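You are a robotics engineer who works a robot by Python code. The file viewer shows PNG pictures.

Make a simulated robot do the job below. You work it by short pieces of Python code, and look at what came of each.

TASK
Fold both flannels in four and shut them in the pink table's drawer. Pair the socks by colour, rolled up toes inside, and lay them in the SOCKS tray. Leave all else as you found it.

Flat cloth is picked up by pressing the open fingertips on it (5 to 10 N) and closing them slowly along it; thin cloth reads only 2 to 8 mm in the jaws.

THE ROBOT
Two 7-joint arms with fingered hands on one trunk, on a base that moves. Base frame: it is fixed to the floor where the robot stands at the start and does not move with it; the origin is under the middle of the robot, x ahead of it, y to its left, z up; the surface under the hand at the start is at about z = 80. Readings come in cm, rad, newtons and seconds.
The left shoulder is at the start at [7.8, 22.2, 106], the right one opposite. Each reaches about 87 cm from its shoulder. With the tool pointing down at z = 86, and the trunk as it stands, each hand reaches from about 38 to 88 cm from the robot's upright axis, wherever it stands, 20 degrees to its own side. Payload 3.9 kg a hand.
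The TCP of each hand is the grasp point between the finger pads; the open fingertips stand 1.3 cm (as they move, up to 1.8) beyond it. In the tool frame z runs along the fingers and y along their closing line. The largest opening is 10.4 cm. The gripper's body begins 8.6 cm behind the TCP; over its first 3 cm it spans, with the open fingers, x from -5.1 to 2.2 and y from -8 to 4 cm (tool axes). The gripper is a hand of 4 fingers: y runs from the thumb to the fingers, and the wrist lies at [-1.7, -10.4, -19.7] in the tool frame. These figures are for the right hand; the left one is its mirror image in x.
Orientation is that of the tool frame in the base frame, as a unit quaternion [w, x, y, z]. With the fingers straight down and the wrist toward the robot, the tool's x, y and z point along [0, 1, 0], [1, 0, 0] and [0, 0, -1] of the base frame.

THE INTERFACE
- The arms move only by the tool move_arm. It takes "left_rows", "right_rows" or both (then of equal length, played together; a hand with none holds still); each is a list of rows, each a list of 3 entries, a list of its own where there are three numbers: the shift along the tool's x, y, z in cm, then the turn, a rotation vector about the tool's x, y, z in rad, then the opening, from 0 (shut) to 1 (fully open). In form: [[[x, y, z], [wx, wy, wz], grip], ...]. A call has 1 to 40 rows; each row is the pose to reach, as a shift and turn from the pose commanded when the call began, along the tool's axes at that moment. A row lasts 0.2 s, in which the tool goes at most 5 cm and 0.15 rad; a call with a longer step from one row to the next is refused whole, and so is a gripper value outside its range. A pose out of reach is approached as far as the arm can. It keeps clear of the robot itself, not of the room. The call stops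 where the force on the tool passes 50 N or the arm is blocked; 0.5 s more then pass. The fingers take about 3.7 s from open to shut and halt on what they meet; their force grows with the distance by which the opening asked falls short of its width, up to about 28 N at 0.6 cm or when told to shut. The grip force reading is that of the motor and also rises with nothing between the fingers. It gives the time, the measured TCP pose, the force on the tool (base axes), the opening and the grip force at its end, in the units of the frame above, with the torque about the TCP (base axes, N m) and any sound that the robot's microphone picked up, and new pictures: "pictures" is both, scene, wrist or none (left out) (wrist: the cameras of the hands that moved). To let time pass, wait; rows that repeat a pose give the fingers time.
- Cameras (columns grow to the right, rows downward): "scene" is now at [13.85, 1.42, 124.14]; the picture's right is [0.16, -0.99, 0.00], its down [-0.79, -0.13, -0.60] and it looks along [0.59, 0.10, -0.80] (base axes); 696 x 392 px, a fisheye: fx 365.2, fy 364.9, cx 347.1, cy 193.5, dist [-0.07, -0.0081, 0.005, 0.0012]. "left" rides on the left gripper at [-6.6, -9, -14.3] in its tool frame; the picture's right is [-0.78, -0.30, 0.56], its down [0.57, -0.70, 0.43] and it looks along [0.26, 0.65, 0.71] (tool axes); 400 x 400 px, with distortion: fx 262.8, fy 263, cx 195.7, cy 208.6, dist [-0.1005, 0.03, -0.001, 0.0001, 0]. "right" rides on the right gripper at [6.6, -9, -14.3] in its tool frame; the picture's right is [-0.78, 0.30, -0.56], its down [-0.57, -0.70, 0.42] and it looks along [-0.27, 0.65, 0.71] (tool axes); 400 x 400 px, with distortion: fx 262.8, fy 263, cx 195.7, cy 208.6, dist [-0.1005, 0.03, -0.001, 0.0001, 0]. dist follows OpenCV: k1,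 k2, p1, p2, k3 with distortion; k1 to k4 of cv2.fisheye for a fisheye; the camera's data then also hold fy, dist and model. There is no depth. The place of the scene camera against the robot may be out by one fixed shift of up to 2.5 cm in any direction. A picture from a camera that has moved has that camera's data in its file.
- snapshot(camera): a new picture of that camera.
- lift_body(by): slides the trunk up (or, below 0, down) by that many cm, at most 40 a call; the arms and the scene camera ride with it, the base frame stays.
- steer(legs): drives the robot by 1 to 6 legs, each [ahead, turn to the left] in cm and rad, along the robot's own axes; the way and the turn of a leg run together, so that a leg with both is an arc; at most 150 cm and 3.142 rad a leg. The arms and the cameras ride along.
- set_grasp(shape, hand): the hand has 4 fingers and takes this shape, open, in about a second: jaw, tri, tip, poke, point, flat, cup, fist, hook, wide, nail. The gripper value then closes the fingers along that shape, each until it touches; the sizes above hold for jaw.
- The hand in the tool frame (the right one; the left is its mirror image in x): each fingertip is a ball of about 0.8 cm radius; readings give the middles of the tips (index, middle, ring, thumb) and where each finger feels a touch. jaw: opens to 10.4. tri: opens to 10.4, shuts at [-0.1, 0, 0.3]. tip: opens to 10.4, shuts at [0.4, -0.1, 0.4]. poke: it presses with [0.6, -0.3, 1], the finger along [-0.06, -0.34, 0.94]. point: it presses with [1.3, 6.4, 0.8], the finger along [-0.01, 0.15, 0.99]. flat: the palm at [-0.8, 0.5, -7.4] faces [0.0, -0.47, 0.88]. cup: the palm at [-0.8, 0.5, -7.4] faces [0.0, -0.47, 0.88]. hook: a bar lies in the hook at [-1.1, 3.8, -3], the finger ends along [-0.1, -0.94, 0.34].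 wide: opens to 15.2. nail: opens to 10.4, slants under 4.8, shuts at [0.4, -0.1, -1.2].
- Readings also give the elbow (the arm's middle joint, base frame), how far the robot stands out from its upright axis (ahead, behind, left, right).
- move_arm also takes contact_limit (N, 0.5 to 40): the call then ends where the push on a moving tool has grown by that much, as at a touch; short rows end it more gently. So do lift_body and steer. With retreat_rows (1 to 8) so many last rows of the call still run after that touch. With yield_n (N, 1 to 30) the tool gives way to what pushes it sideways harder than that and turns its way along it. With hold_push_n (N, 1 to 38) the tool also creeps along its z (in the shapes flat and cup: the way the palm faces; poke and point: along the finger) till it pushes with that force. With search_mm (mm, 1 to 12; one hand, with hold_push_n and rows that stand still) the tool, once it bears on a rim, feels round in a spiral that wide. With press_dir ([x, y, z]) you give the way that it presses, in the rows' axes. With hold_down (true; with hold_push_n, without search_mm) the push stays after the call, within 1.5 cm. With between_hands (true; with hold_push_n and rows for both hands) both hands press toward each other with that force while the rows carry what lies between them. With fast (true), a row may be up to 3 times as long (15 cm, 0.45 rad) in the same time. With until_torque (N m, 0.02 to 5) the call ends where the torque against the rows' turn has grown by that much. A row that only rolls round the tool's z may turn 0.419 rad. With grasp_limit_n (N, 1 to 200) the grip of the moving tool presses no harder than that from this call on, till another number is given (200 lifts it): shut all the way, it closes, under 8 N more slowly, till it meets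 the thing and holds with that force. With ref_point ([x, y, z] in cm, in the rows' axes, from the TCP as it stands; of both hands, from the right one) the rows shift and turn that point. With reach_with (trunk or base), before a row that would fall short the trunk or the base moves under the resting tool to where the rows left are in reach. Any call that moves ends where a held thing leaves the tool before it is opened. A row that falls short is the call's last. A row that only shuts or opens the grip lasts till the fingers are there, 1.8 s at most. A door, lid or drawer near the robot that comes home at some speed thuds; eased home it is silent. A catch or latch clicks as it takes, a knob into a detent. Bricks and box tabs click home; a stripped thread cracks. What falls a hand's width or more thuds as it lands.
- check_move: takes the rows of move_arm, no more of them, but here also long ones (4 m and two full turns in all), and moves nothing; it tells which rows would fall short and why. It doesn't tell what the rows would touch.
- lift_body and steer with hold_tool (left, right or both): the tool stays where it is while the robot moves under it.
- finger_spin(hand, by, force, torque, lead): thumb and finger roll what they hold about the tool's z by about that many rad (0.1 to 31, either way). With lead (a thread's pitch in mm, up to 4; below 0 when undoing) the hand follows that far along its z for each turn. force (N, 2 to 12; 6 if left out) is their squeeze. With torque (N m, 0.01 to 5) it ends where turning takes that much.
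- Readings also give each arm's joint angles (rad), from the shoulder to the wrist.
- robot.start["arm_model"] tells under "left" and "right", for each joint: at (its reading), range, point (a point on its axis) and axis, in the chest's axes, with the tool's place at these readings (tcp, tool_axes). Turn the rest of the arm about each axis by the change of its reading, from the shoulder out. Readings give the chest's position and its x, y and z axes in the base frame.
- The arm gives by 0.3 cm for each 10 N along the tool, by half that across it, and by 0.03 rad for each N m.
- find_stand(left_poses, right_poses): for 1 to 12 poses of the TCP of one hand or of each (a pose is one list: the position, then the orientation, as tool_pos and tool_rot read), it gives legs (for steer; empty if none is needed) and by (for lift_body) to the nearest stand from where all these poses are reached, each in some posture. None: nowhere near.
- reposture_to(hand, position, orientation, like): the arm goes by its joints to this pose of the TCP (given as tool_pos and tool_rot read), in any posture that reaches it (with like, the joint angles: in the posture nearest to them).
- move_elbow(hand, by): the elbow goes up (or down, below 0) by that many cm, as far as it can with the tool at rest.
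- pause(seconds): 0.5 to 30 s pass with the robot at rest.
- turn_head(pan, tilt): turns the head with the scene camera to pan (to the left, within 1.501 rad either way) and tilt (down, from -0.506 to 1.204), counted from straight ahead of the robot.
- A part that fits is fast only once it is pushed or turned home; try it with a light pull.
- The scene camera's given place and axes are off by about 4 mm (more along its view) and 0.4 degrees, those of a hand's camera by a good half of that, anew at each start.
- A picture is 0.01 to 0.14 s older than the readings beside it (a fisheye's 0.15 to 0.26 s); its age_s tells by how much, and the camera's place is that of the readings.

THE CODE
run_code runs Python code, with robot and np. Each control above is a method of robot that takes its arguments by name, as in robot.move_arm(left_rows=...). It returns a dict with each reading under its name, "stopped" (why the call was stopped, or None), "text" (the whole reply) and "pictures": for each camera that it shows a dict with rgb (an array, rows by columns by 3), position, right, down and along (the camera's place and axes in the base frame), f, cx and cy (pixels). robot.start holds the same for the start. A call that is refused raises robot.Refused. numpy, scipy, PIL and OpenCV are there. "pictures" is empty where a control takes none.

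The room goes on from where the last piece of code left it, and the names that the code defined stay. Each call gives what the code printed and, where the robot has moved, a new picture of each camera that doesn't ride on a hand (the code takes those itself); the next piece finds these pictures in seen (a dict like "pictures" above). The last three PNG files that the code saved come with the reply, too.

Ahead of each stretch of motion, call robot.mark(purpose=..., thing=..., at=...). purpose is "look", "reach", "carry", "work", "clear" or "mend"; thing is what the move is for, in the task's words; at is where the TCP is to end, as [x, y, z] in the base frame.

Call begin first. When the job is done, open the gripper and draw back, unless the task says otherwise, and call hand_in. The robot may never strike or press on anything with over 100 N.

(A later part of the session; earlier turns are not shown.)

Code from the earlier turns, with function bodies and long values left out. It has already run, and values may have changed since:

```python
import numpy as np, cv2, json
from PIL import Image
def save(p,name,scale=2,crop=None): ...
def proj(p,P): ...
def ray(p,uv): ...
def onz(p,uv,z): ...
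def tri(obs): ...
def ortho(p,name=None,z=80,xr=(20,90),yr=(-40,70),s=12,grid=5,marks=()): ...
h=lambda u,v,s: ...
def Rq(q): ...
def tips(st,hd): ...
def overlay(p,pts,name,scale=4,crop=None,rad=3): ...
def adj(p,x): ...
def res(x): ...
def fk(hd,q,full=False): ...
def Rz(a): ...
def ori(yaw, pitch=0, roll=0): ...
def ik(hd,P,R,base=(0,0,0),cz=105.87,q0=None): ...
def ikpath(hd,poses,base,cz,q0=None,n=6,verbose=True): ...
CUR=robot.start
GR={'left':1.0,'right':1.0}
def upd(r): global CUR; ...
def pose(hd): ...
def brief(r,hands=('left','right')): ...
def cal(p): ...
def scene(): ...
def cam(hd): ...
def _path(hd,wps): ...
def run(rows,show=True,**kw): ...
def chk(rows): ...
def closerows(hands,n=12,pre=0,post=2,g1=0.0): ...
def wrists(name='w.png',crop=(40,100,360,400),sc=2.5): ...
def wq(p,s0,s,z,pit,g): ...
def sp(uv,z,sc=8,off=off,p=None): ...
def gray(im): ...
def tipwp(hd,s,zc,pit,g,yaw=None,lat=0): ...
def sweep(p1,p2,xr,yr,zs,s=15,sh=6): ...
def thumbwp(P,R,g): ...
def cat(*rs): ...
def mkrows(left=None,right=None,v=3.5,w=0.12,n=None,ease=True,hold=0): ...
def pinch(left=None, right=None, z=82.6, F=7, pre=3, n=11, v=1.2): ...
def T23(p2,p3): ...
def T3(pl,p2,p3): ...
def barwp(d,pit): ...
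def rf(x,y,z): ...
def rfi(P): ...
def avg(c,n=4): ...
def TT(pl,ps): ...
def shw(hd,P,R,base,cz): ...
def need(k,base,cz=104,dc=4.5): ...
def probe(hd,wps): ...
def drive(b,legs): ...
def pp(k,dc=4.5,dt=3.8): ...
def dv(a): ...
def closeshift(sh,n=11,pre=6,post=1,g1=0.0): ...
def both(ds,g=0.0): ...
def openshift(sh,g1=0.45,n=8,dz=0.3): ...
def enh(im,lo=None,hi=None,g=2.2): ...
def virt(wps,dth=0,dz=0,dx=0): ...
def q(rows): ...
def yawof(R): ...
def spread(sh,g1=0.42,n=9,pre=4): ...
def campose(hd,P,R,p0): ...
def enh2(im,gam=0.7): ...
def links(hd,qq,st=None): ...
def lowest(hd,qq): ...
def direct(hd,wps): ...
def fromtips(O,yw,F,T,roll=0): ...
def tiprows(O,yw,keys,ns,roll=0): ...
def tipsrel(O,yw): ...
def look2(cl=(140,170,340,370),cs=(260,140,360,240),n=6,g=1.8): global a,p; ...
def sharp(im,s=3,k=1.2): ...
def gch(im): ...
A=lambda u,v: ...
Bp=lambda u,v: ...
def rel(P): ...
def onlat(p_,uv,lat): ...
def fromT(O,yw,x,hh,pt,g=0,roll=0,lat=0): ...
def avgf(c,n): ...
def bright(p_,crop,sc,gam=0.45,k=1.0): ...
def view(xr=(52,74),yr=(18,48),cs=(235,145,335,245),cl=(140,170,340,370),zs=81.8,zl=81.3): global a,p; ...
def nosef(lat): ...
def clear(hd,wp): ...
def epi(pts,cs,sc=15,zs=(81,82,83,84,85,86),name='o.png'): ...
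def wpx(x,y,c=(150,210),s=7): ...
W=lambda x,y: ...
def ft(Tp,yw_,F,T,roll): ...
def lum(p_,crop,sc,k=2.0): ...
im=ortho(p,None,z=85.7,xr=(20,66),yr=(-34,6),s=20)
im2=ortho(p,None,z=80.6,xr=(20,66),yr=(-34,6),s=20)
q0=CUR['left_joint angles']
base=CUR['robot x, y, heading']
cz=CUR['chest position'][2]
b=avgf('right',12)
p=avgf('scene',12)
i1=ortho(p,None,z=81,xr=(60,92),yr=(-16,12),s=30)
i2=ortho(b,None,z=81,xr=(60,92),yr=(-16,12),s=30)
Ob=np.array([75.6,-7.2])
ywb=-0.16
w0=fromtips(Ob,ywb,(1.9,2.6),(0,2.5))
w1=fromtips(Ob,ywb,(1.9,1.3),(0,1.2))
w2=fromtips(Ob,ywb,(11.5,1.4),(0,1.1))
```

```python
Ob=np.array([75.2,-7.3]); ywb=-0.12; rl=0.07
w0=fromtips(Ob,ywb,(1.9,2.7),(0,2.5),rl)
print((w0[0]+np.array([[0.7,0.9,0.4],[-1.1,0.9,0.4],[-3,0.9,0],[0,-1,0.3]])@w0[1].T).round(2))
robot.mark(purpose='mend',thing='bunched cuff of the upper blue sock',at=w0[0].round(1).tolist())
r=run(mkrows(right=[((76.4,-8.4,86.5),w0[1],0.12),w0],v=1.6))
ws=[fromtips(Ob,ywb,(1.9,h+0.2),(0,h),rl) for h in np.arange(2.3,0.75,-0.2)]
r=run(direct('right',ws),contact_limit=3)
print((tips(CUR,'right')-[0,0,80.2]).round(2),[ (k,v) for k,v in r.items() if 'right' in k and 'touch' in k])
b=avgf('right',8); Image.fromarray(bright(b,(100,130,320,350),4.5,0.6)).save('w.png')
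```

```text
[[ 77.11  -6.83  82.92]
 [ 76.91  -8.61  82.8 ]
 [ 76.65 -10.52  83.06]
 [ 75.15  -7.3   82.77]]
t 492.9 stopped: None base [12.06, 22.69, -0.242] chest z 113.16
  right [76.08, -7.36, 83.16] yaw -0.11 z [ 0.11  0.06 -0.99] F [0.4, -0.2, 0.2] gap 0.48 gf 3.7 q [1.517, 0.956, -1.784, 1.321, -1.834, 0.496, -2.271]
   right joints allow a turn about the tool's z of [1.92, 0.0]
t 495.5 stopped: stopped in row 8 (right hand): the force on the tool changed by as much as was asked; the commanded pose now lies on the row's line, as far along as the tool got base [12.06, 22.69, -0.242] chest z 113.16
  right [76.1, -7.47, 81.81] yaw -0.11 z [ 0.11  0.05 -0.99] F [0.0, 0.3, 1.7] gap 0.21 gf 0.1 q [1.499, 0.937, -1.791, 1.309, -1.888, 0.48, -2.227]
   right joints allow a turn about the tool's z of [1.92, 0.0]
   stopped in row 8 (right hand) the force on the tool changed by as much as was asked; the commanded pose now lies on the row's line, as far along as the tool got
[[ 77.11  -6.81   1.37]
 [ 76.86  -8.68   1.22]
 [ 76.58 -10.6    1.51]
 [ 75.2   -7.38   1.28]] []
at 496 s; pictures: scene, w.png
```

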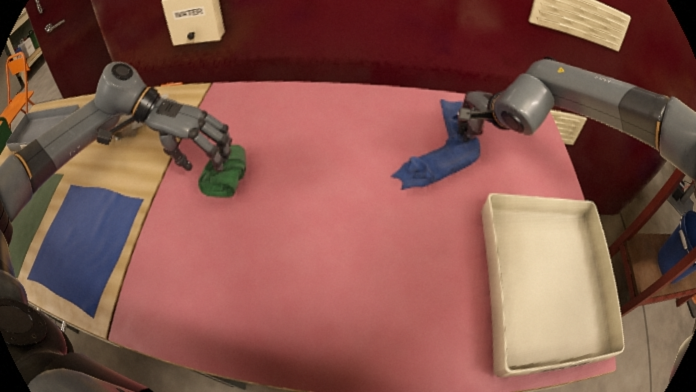

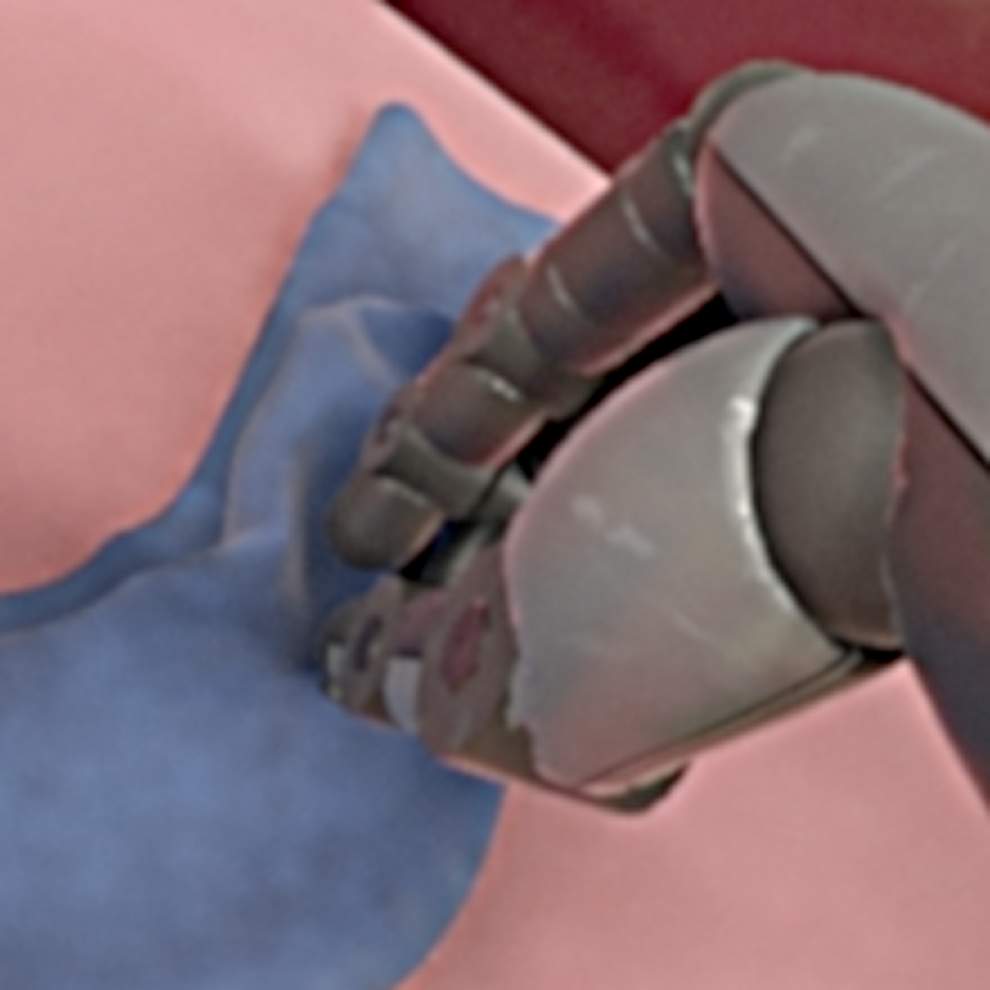

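```python
keys=[((1.9,1.4),(0,1.2)),((2.3,1.35),(0,1.0)),((7,1.35),(0,0.98)),((11.3,1.35),(0,0.98))]
ws=tiprows(Ob,ywb,keys,[2,10,9],rl)
robot.mark(purpose='mend',thing='smooth the cuff of the upper blue sock',at=ws[-1][0].round(1).tolist())
r=run(direct('right',ws+[ws[-1]]))
print((tips(CUR,'right')-[0,0,80.2]).round(2),[l for l in r['text'].split('\n') if 'touch' in l or 'feel' in l])
b=avgf('right',8); Image.fromarray(bright(b,(80,130,320,370),4.2,0.6)).save('w.png')
```

```text
t 501.1 stopped: None base [12.06, 22.69, -0.242] chest z 113.16
  right [80.77, -8.04, 81.66] yaw -0.12 z [ 0.04  0.07 -1.  ] F [-0.2, 0.2, 1.0] gap 8.85 gf 0.1 q [1.41, 0.775, -1.681, 0.96, -1.536, 0.548, -2.67]
   right joints allow a turn about the tool's z of [1.222, 0.0]
[[ 86.47  -7.47   1.36]
 [ 86.19  -9.75   1.14]
 [ 85.98 -12.1    1.21]
 [ 75.57  -7.32   1.12]] []
at 502 s; pictures: scene, w.png
```

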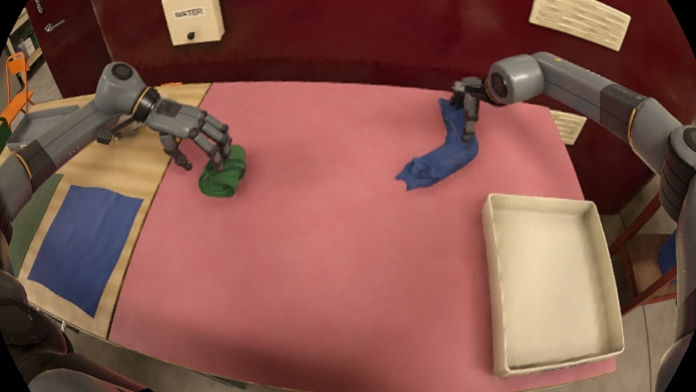

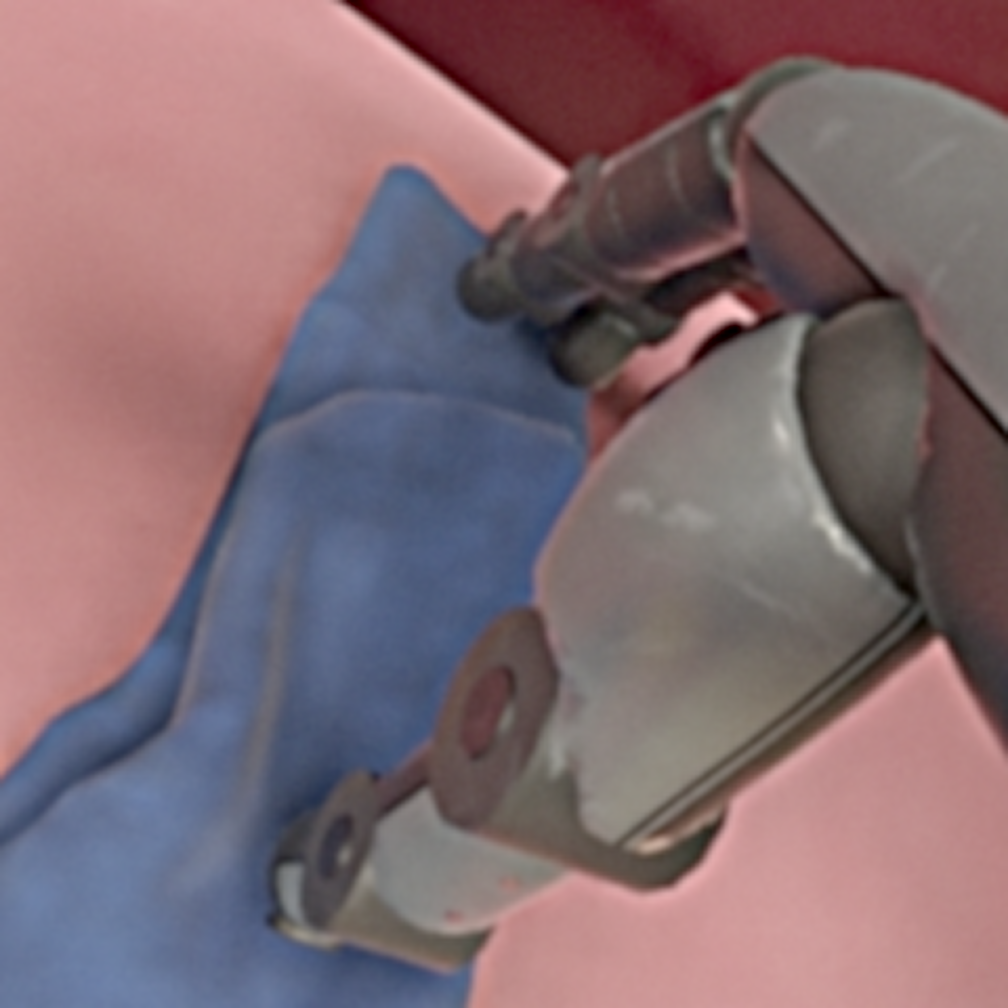

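```python
P,R=pose('right')
robot.mark(purpose='clear',thing='blue socks',at=[79,-11,89])
r=run(mkrows(right=[(P+[0,0,2.5],R,0.92),((79,-11,89),R,0.7)],v=1.8))
b=avgf('right',12); p=avgf('scene',12)
u=proj(b,[82,-8,81]).astype(int); print(u)
Image.fromarray(np.hstack([bright(b,(u[0]-70,u[1]-70,u[0]+70,u[1]+70),1000/140,0.6)[:1000],bright(p,(385,90,495,200),1000/110,0.55)[:1000]])).save('w.png')
i1=ortho(p,None,z=81,xr=(60,92),yr=(-16,12),s=30); i2=ortho(b,None,z=81,xr=(60,92),yr=(-16,12),s=30)
Image.fromarray(enh(np.hstack([i1,i2]),g=2.2)).save('o.png')
```

```text
t 503.8 stopped: None base [12.06, 22.69, -0.242] chest z 113.16
  right [78.97, -11.01, 88.97] yaw -0.12 z [ 0.04  0.07 -1.  ] F [-0.2, -0.2, -0.4] gap 7.62 gf 4.8 q [1.489, 0.96, -1.641, 1.124, -1.504, 0.644, -2.709]
   right joints allow a turn about the tool's z of [1.571, 0.0]
[128 249]
at 504 s; pictures: scene, w.png, o.png
```

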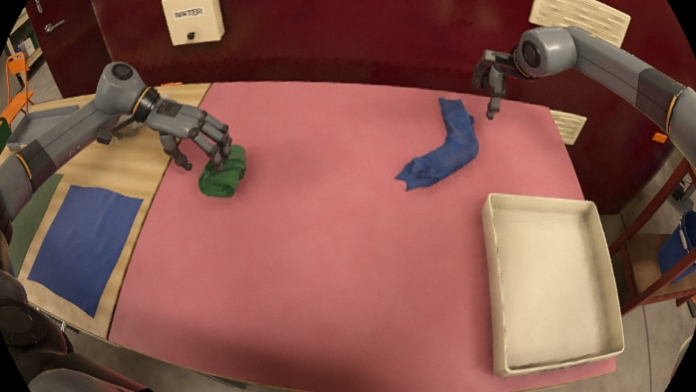

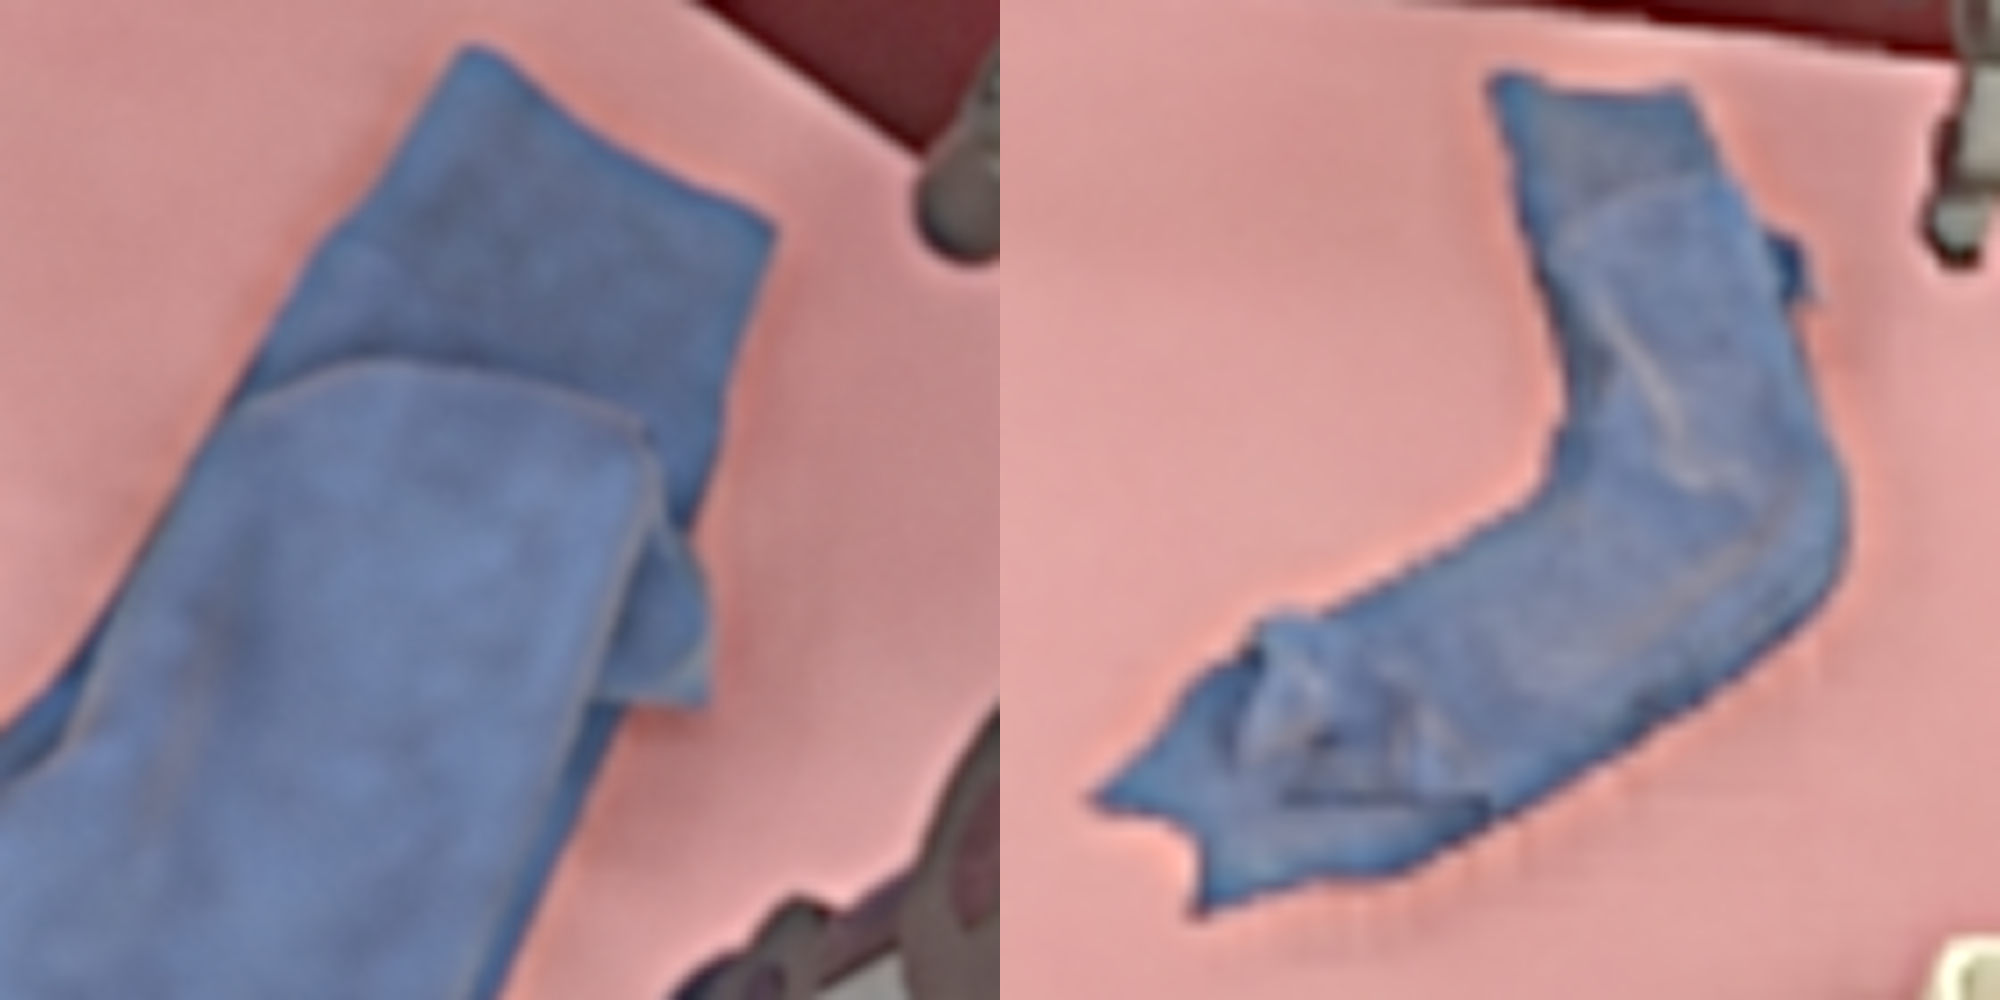

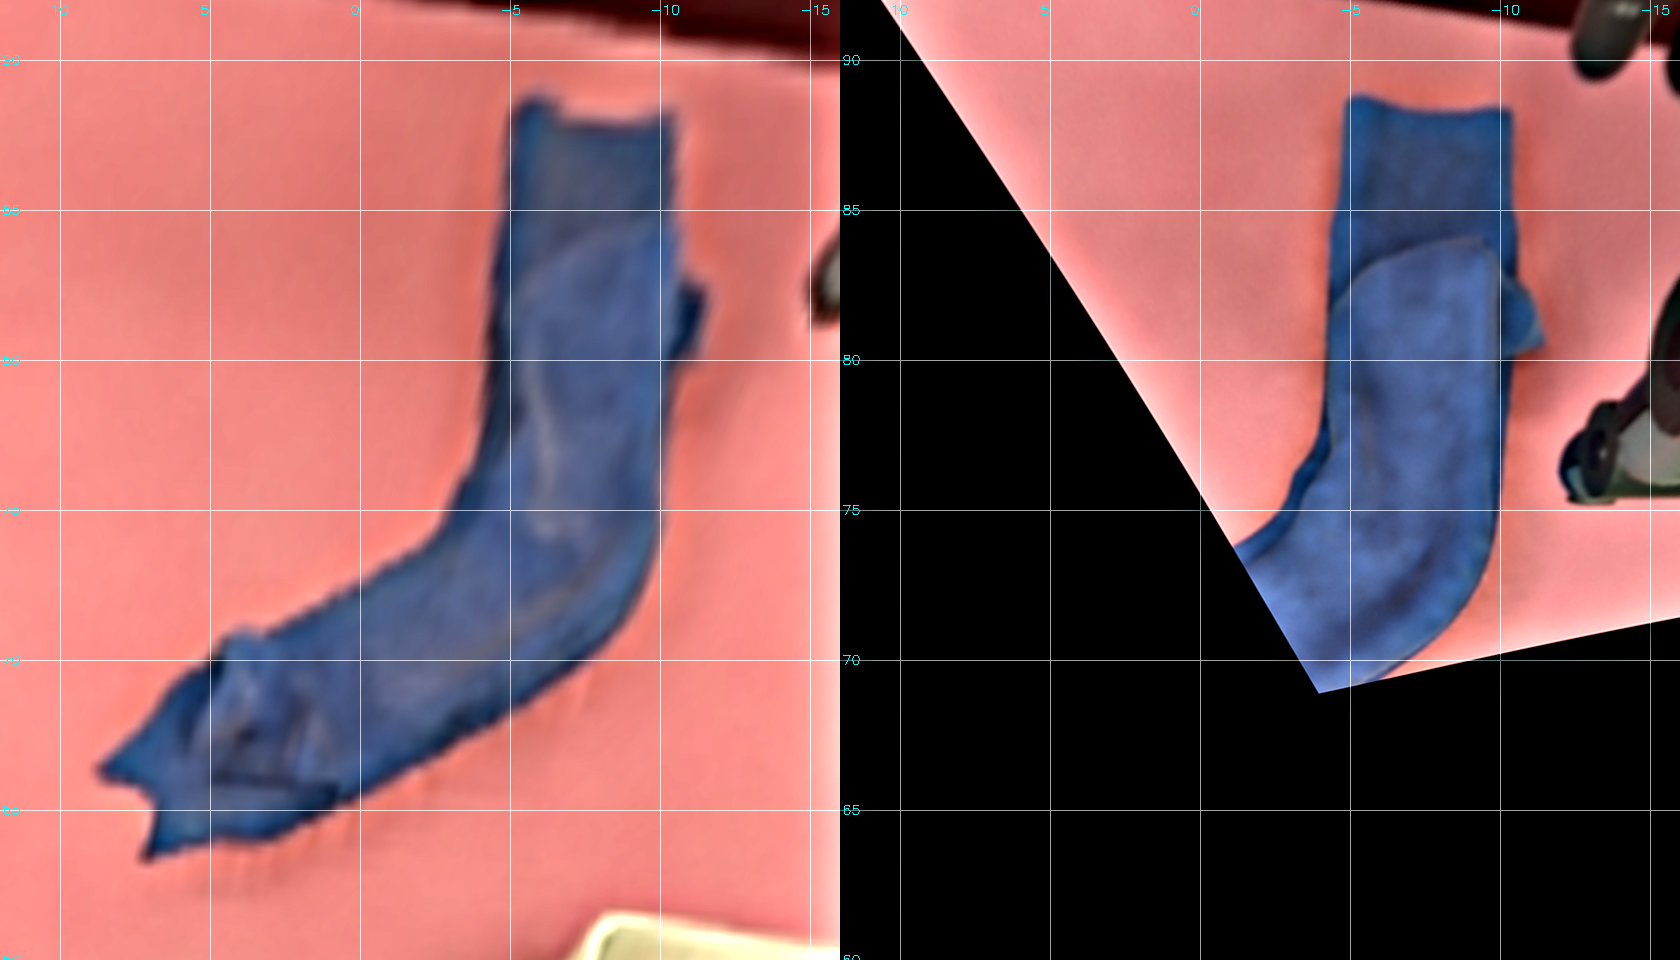

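```python
Og=np.array([70.7,35.6]); ywg=-1.62; rl=-0.08
gk=[((1.8,1.0),(-2.9,4.7)),((1.25,1.05),(-2.95,3.9)),((0.8,1.05),(-3.0,3.35)),((0.35,1.05),(-3.05,3.05)),((-0.1,1.05),(-3.1,2.9)),((-0.5,1.1),(-3.2,2.9)),((-0.9,1.35),(-3.25,3.05)),((-1.35,1.8),(-3.3,3.3)),((-1.85,2.3),(-3.3,3.5))]
gw=[fromtips(Og,ywg,F,T,rl) for F,T in gk]
app=[fromtips(Og,ywg,(-0.3,5.8),(-6.8,5.6),rl),fromtips(Og,ywg,(2.2,4.0),(-3.8,5.7),rl),gw[0]]
print(clear('left',app+gw[1:]))
T0=np.array([30,-1.3]); tu=dv(-0.16); tv=dv(-1.73)
def tray(u,v): return T0+u*tu+v*tv
for (u,v) in ((20.3,11),(7.5,11)):
  for yw in (-1.73,-1.95,-2.2):
    for pt in (-0.6,-0.5,-0.4):
        O=tray(u,v); c=O-2.5*dv(yw)
        wp=[(gw[-1][0],gw[-1][1],0.1),((68,34,94),ori(-1.65,-0.6,rl),0.1),((58,10,96),ori(yw,pt,rl),0.1),((*c,94),ori(yw,pt,rl),0.1),((*c,83.3),ori(yw,pt,rl),0.1),((*(c+2*dv(yw)),82.7),ori(yw,pt,rl),0.3)]
        o=ikpath('left',[(w[0],w[1]) for w in wp],base,cz,q0,verbose=False)
        print(u,yw,pt,c.round(1),o[-1][0].round(2),o[-1][1:],q(direct('left',wp)))
```

```text
[70.9 39.2 86.3] [ 0.75  1.35 -0.95  1.35 -0.91  1.23  1.72] 0.0 0.0 margin 0.78 low 16.6 elbow z 110.2
[70.8 36.3 85.4] [ 0.97  1.26 -1.09  1.4  -1.23  1.26  2.03] 0.0 0.0 margin 0.74 low 20.3 elbow z 111.5
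[70.7 35.9 83.3] [ 1.16  1.09 -1.27  1.35 -1.56  1.42  2.29] 0.0 0.0 margin 0.58 low 21.2 elbow z 112.1
[70.8 36.2 83. ] [ 1.12  1.13 -1.24  1.36 -1.51  1.38  2.25] 0.0 0.0 margin 0.63 low 20.7 elbow z 111.8
[70.8 36.5 82.7] [ 1.09  1.15 -1.22  1.36 -1.47  1.34  2.21] 0.0 0.0 margin 0.66 low 20.2 elbow z 111.6
[70.8 36.8 82.6] [ 1.08  1.16 -1.22  1.36 -1.46  1.33  2.19] 0.0 0.0 margin 0.67 low 20.0 elbow z 111.5
[70.8 37.  82.5] [ 1.08  1.16 -1.23  1.36 -1.48  1.34  2.2 ] 0.0 0.0 margin 0.66 low 20.1 elbow z 111.6
[70.8 37.2 82.5] [ 1.1   1.15 -1.24  1.36 -1.5   1.36  2.22] 0.0 0.0 margin 0.65 low 20.2 elbow z 111.7
[70.8 37.4 82.7] [ 1.12  1.14 -1.25  1.36 -1.53  1.38  2.24] 0.0 0.0 margin 0.62 low 20.5 elbow z 111.9
[70.8 37.7 83.1] [ 1.13  1.13 -1.26  1.36 -1.55  1.41  2.25] 0.0 0.0 margin 0.6 low 20.9 elbow z 112.2
[70.8 37.9 83.4] [ 1.15  1.13 -1.28  1.36 -1.57  1.43  2.27] 0.0 0.0 margin 0.58 low 21.2 elbow z 112.4
16.6
20.3 -1.73 -0.6 [ 48.7 -12.9] [ 1.77 -0.37 -2.04  0.34 -0.7   1.24  2.61] (1.65, 0.041, 0.03) left hand would fall short: row 4, 5, 6 (row 4: the arm would meet the robot's body; short by 2.8 cm and 0.0 rad; no clear posture reaches the last po
20.3 -1.73 -0.5 [ 48.7 -12.9] [ 1.77 -0.37 -2.13  0.34 -0.55  1.17  2.56] (0.36, 0.009, 0.03) left hand would fall short: row 4, 5, 6 (row 4: the arm would meet the robot's body; short by 0.3 cm and 0.0 rad; no clear posture reaches the last po
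20.3 -1.73 -0.4 [ 48.7 -12.9] [ 1.52 -0.26 -1.3   0.47 -1.52  1.22  2.66] (0.03, 0.0, 0.14) left hand would fall short: row 6 (row 6: the arm would meet the robot's body; short by 0.9 cm and 0.0 rad
20.3 -1.95 -0.6 [ 49.2 -13.1] [ 1.77 -0.37 -2.    0.36 -0.74  1.25  2.41] (1.91, 0.047, 0.03) left hand would fall short: row 4, 5, 6 (row 4: the arm would meet the robot's body; short by 3.6 cm and 0.0 rad; no clear posture reaches the last po
20.3 -1.95 -0.5 [ 49.2 -13.1] [ 1.77 -0.37 -2.12  0.35 -0.54  1.19  2.34] (0.77, 0.019, 0.03) left hand would fall short: row 4, 5, 6 (row 4: the arm would meet the robot's body; short by 1.4 cm and 0.0 rad; no clear posture reaches the last po
20.3 -1.95 -0.4 [ 49.2 -13.1] [ 1.54 -0.35 -1.28  0.32 -1.47  1.27  2.36] (0.0, 0.0, 0.06) left hand would fall short: row 6 (row 6: the arm would meet the robot's body; short by 2.1 cm and 0.0 rad
20.3 -2.2 -0.6 [ 49.8 -13.4] [ 1.77 -0.37 -1.96  0.37 -0.79  1.26  2.18] (2.08, 0.052, 0.03) left hand would fall short: row 4, 5, 6 (row 4: the arm would meet the robot's body; short by 4.2 cm and 0.0 rad; no clear posture reaches the last po
20.3 -2.2 -0.5 [ 49.8 -13.4] [ 1.77 -0.37 -2.09  0.36 -0.56  1.22  2.1 ] (1.16, 0.029, 0.03) left hand would fall short: row 4, 5, 6 (row 4: the arm would meet the robot's body; short by 2.5 cm and 0.0 rad; no clear posture reaches the last po
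20.3 -2.2 -0.4 [ 49.8 -13.4] [ 1.77 -0.37 -2.24  0.35 -0.31  1.18  2.01] (0.31, 0.008, 0.03) left hand would fall short: row 4, 5, 6 (row 4: the arm would meet the robot's body; short by 0.8 cm and 0.0 rad; no clear posture reaches the last po
7.5 -1.73 -0.6 [ 36.1 -10.9] [ 1.99 -0.35 -1.97  0.77 -0.68  1.08  2.92] (0.01, 0.0, 0.06) left hand would fall short: row 4, 5, 6 (row 4: the arm would meet the robot's body; short by 4.2 cm and 0.0 rad; no clear posture reaches the last po
7.5 -1.73 -0.5 [ 36.1 -10.9] [ 2.02 -0.25 -1.97  0.94 -0.67  0.91  2.93] (0.01, 0.0, 0.07) left hand would fall short: row 4, 5, 6 (row 4: the arm would meet the robot's body; short by 2.6 cm and 0.0 rad
7.5 -1.73 -0.4 [ 36.1 -10.9] [ 2.03 -0.17 -1.97  1.08 -0.68  0.76  2.93] (0.01, 0.0, 0.07) left hand would fall short: row 4, 5, 6 (row 4: the arm would meet the robot's body; short by 0.9 cm and 0.0 rad
7.5 -1.95 -0.6 [ 36.6 -11. ] [ 1.65 -0.37 -1.48  0.66 -1.42  1.34  2.8 ] (0.02, 0.001, 0.03) left hand would fall short: row 4, 5, 6 (row 4: the arm would meet the other arm; short by 2.4 cm and 0.0 rad; no clear posture reaches the last pose 
7.5 -1.95 -0.5 [ 36.6 -11. ] [ 1.54 -0.28 -1.37  0.82 -1.57  1.3   2.84] (0.01, 0.0, 0.12) left hand would fall short: row 4, 6 (row 4: the arm would meet the other arm; short by 0.4 cm and 0.0 rad
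7.5 -1.95 -0.4 [ 36.6 -11. ] [ 1.5  -0.19 -1.37  0.95 -1.57  1.21  2.86] (0.01, 0.0, 0.14) OK
7.5 -2.2 -0.6 [ 37.1 -11.3] [ 1.81 -0.37 -1.71  0.69 -1.07  1.24  2.53] (0.27, 0.007, 0.03) left hand would fall short: row 4, 5, 6 (row 4: the arm would meet the other arm; short by 3.3 cm and 0.0 rad; no clear posture reaches the last pose 
7.5 -2.2 -0.5 [ 37.1 -11.3] [ 1.55 -0.32 -1.37  0.77 -1.54  1.33  2.57] (0.01, 0.0, 0.09) left hand would fall short: row 4, 5, 6 (row 4: the arm would meet the other arm; short by 1.1 cm and 0.0 rad; no clear posture reaches the last pose 
7.5 -2.2 -0.4 [ 37.1 -11.3] [ 1.5  -0.23 -1.36  0.88 -1.52  1.25  2.57] (0.01, 0.0, 0.17) left hand would fall short: row 6 (row 6: the arm would meet the robot's body; short by 1.1 cm and 0.0 rad
at 504 s; pictures: scene
```

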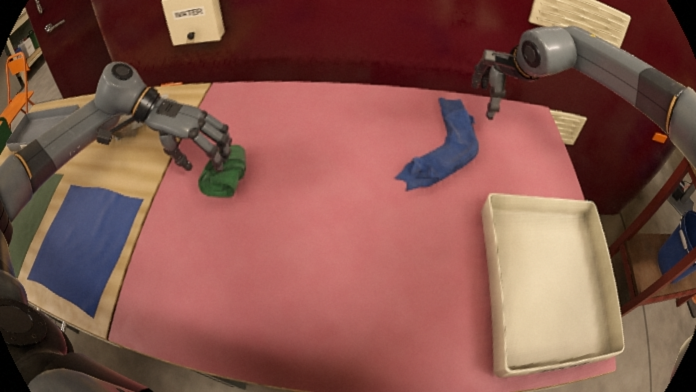

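```python
s0=robot.start['pictures']['scene']; print(robot.start['right_tool_pos'],robot.start['left_tool_pos'],robot.start.get('right_elbow'),[k for k in robot.start if 'elbow' in k])
im=cv2.resize(s0['rgb'],None,fx=2.4,fy=2.4,interpolation=cv2.INTER_CUBIC)
s0c=dict(s0)
for X in [(47,-44,80),(47,-44,95),(30,-46,80),(60,-40,80),(45,-60,80)]:
    u=proj(s0c,X)*2.4; cv2.circle(im,(int(u[0]),int(u[1])),5,(0,255,255),2); cv2.putText(im,str(X),(int(u[0])-60,int(u[1])-10),cv2.FONT_HERSHEY_SIMPLEX,0.5,(0,255,255),1)
Image.fromarray(im).save('s.png')
print(CUR['right_elbow'] if 'right_elbow' in CUR else None)
```

```text
[47.52, -15.95, 94.84] [52.25, 31.1, 99.94] [23.22, -46.89, 102.71] ['left_elbow', 'right_elbow']
[35.81, -21.31, 117.39]
at 504 s; pictures: s.png
```

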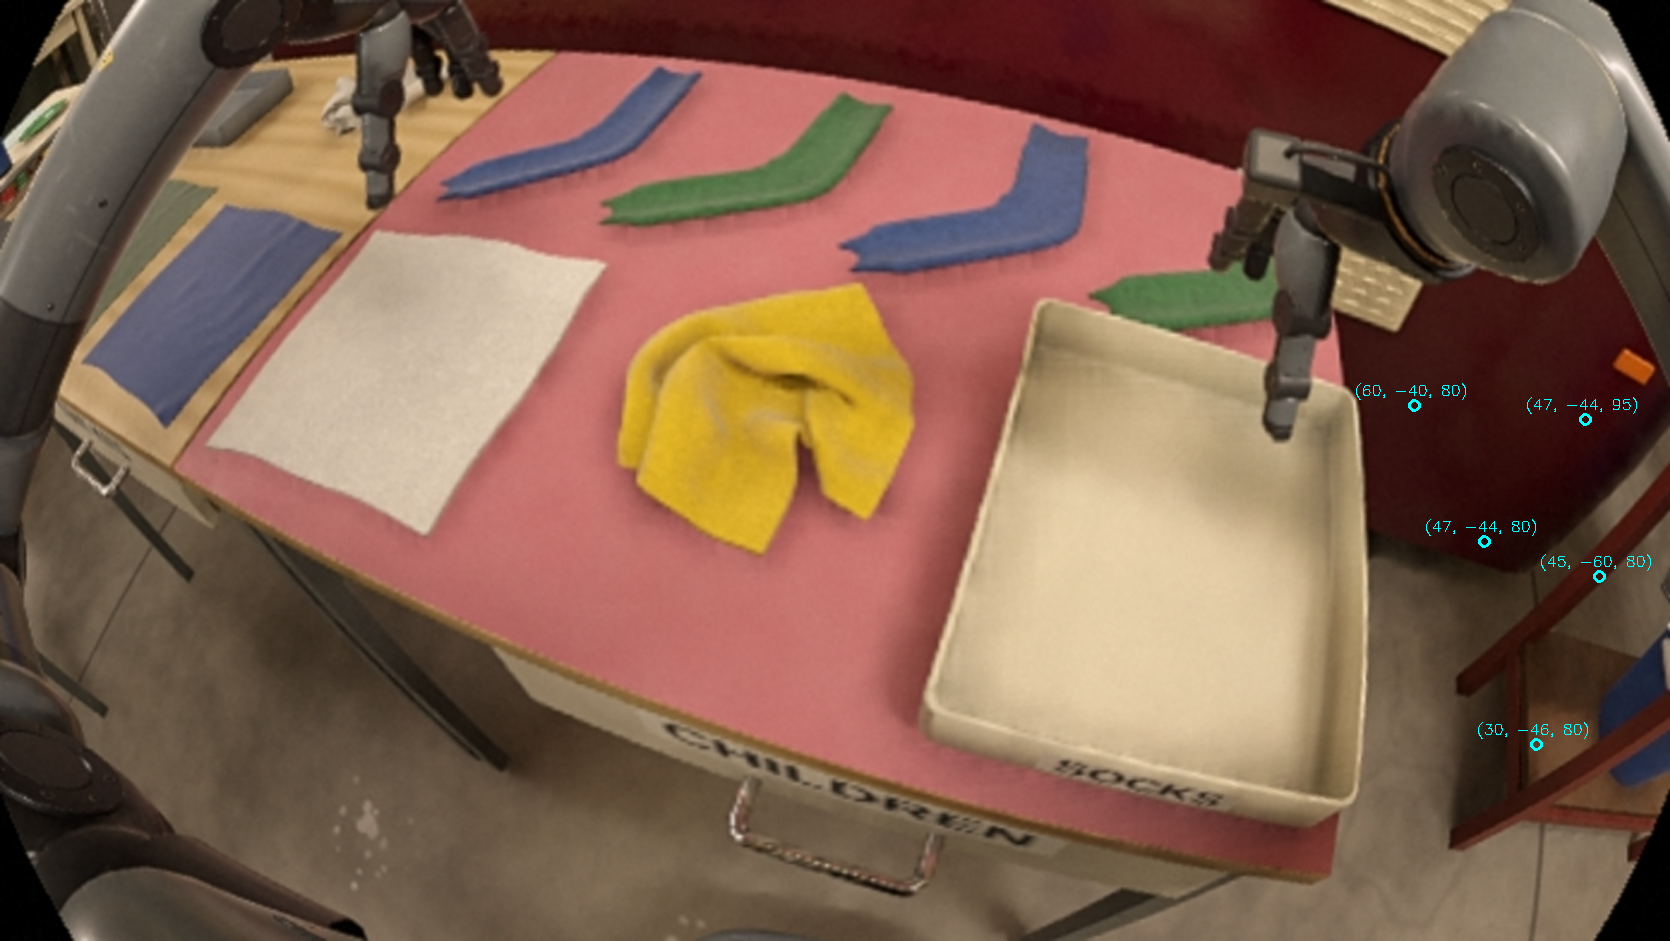

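```python
Rr=ori(-0.6,0,0)
rows=mkrows(left=app,right=[((76,-17,94),ori(-0.25),0.7),((70,-26,97),ori(-0.48),0.7),((65,-31,98),Rr,0.7)],v=3.0,w=0.09)
print(len(rows['left_rows']),q(rows))
robot.mark(purpose='reach',thing='rolled green socks',at=gw[0][0].round(1).tolist())
r=run(rows,contact_limit=None) if False else run(rows)
print(tipsrel(Og,ywg))
view(xr=(58,82),yr=(28,52),cs=(190,110,290,210),cl=(100,150,300,350),zs=82.5,zl=82.5)
```

```text
16 OK
t 507.3 stopped: None base [12.06, 22.69, -0.242] chest z 113.22
  left [70.81, 35.95, 83.32] yaw -1.57 z [-0.05  0.62 -0.78] F [-0.5, 0.2, -0.5] gap 4.44 gf 0.0 q [1.154, 1.093, -1.267, 1.349, -1.566, 1.426, 2.3]
  right [65.03, -31.03, 97.99] yaw -0.60 z [ 0.  0. -1.] F [0.2, -0.1, 0.0] gap 7.44 gf 0.0 q [1.651, 1.531, -1.723, 1.456, -1.648, 0.904, -2.426]
   left joints allow a turn about the tool's z of [1.571, -0.524]
   right joints allow a turn about the tool's z of [2.094, -0.349]
[[1.72, -0.82, 1.08], [1.65, 1.16, 0.91], [1.8, 3.31, 1.03], [-2.97, 0.02, 4.8]]
at 507 s; pictures: scene, w.png, o.png
```

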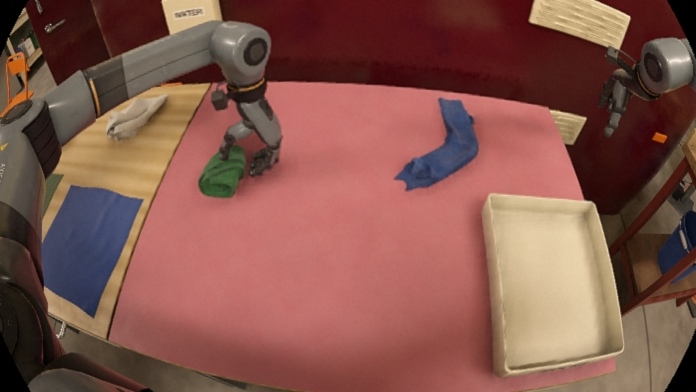

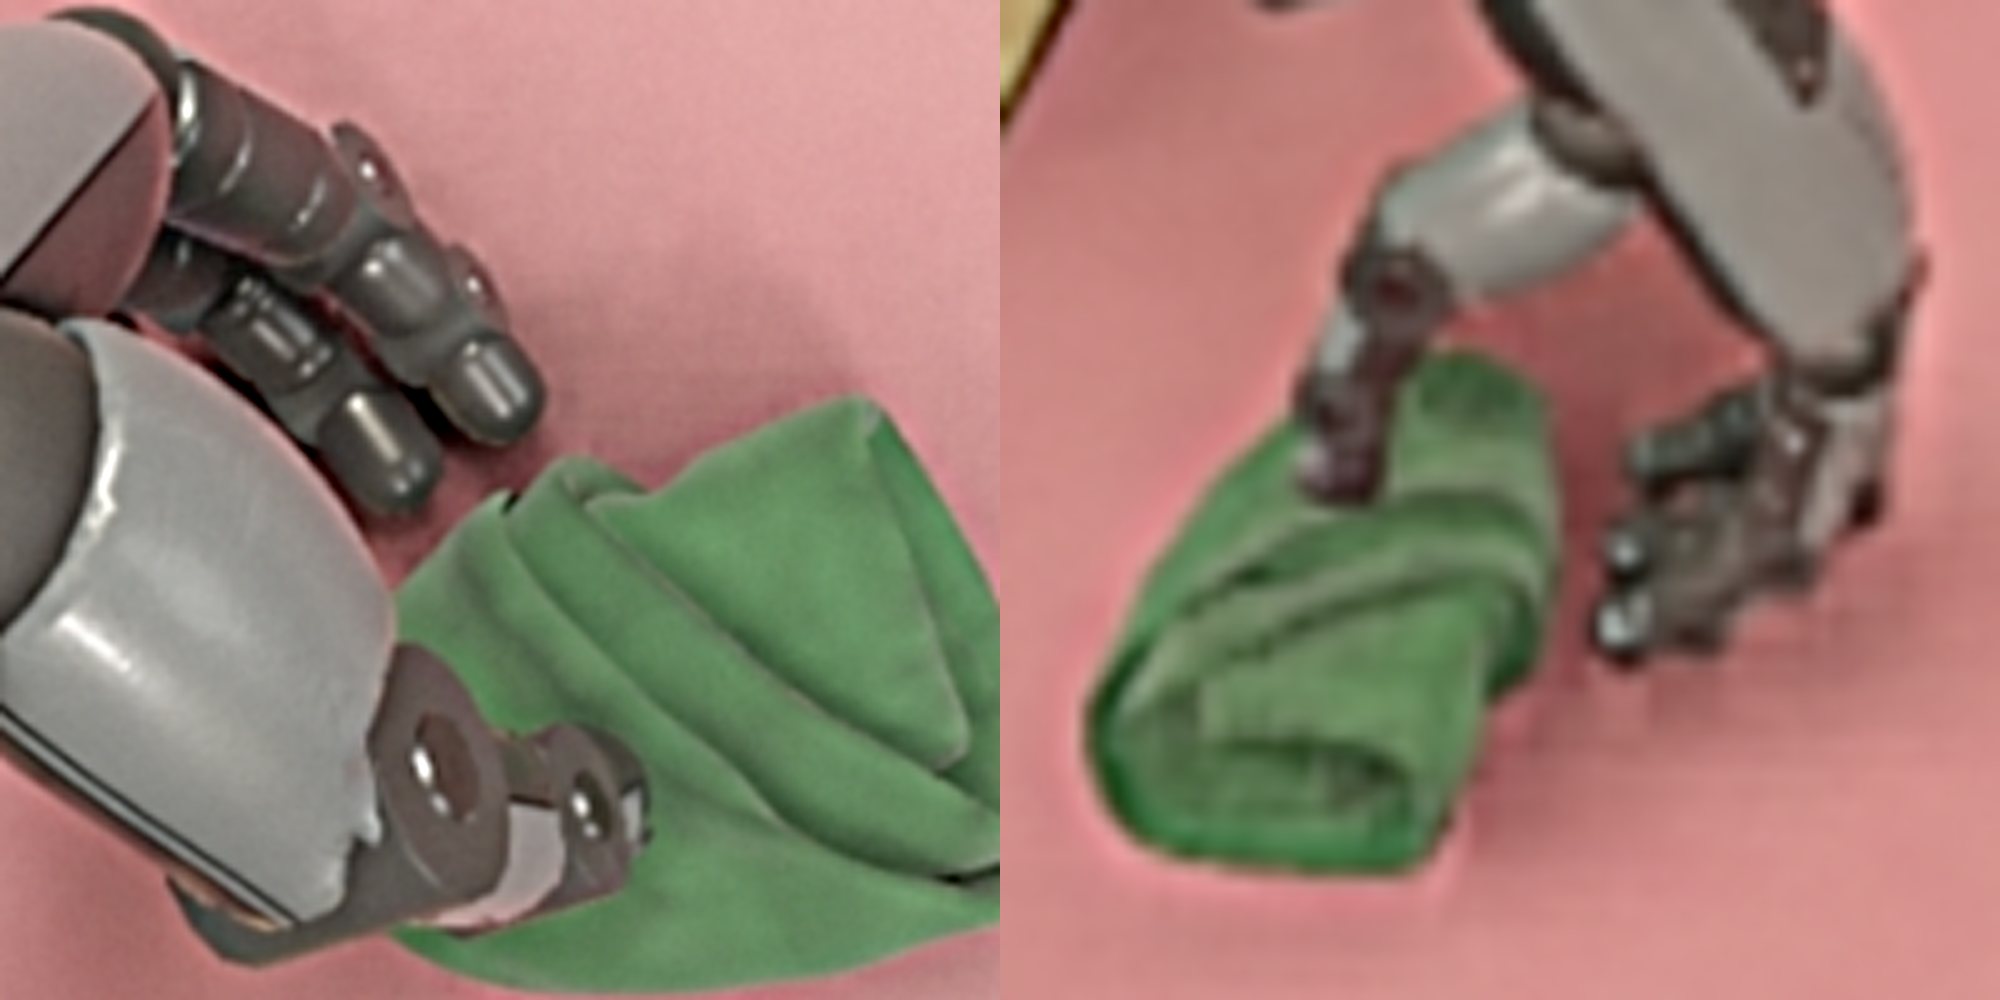

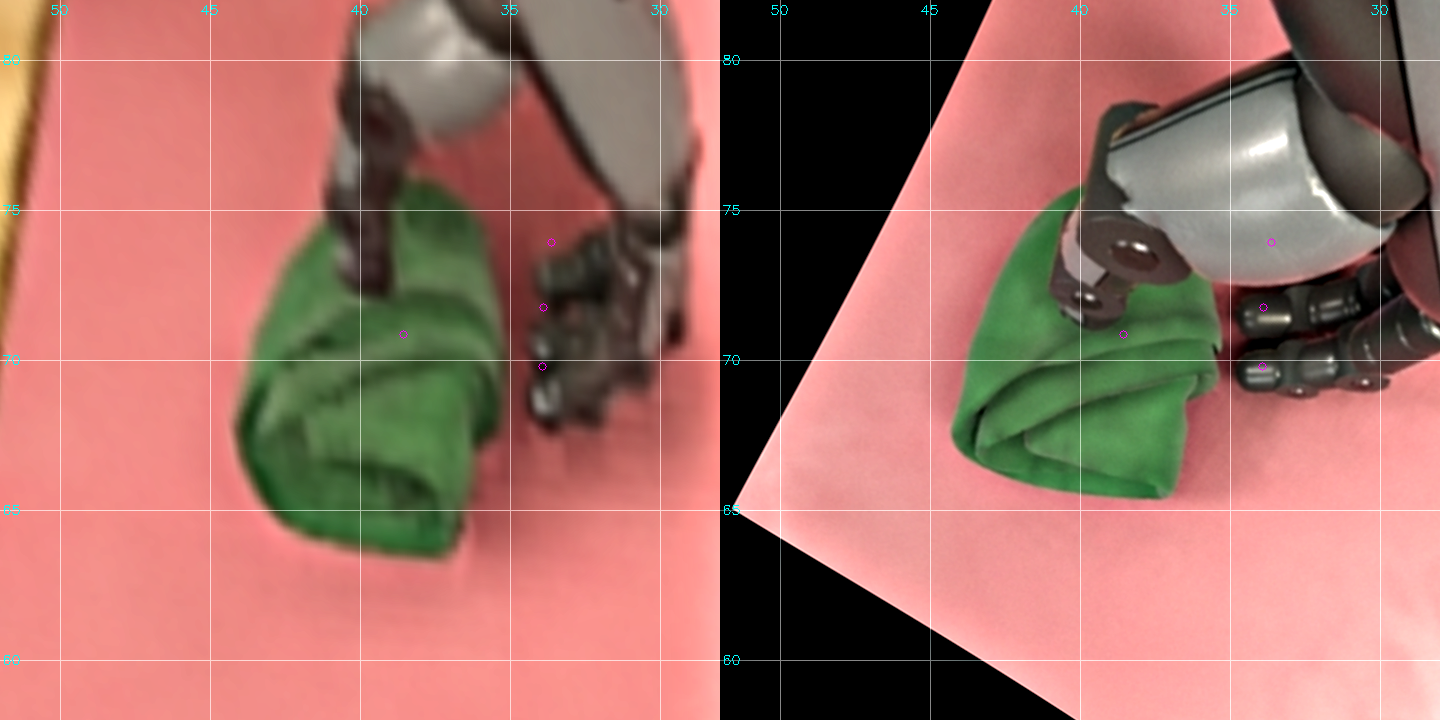

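```python
ws=tiprows(Og,ywg,gk[:6],[2,2,2,2,2],rl)
robot.mark(purpose='reach',thing='rolled green socks',at=gw[-1][0].round(1).tolist())
r=run(direct('left',ws),grasp_limit_n=8)
print(tipsrel(Og,ywg))
view(xr=(58,82),yr=(28,52),cs=(190,110,290,210),cl=(120,150,320,350),zs=82.5,zl=82.5)
```

```text
t 509.9 stopped: None base [12.06, 22.69, -0.242] chest z 113.22
  left [70.78, 37.11, 82.52] yaw -1.58 z [-0.05  0.55 -0.83] F [-0.3, -0.3, 0.3] gap 1.86 gf 8.2 q [1.091, 1.15, -1.23, 1.368, -1.506, 1.363, 2.222]
   left joints allow a turn about the tool's z of [5.411, -0.524]
[[-0.57, -0.77, 1.36], [-0.45, 1.03, 1.13], [-0.5, 3.05, 1.39], [-2.57, 0.03, 2.89]]
at 511 s; pictures: scene, w.png, o.png
```

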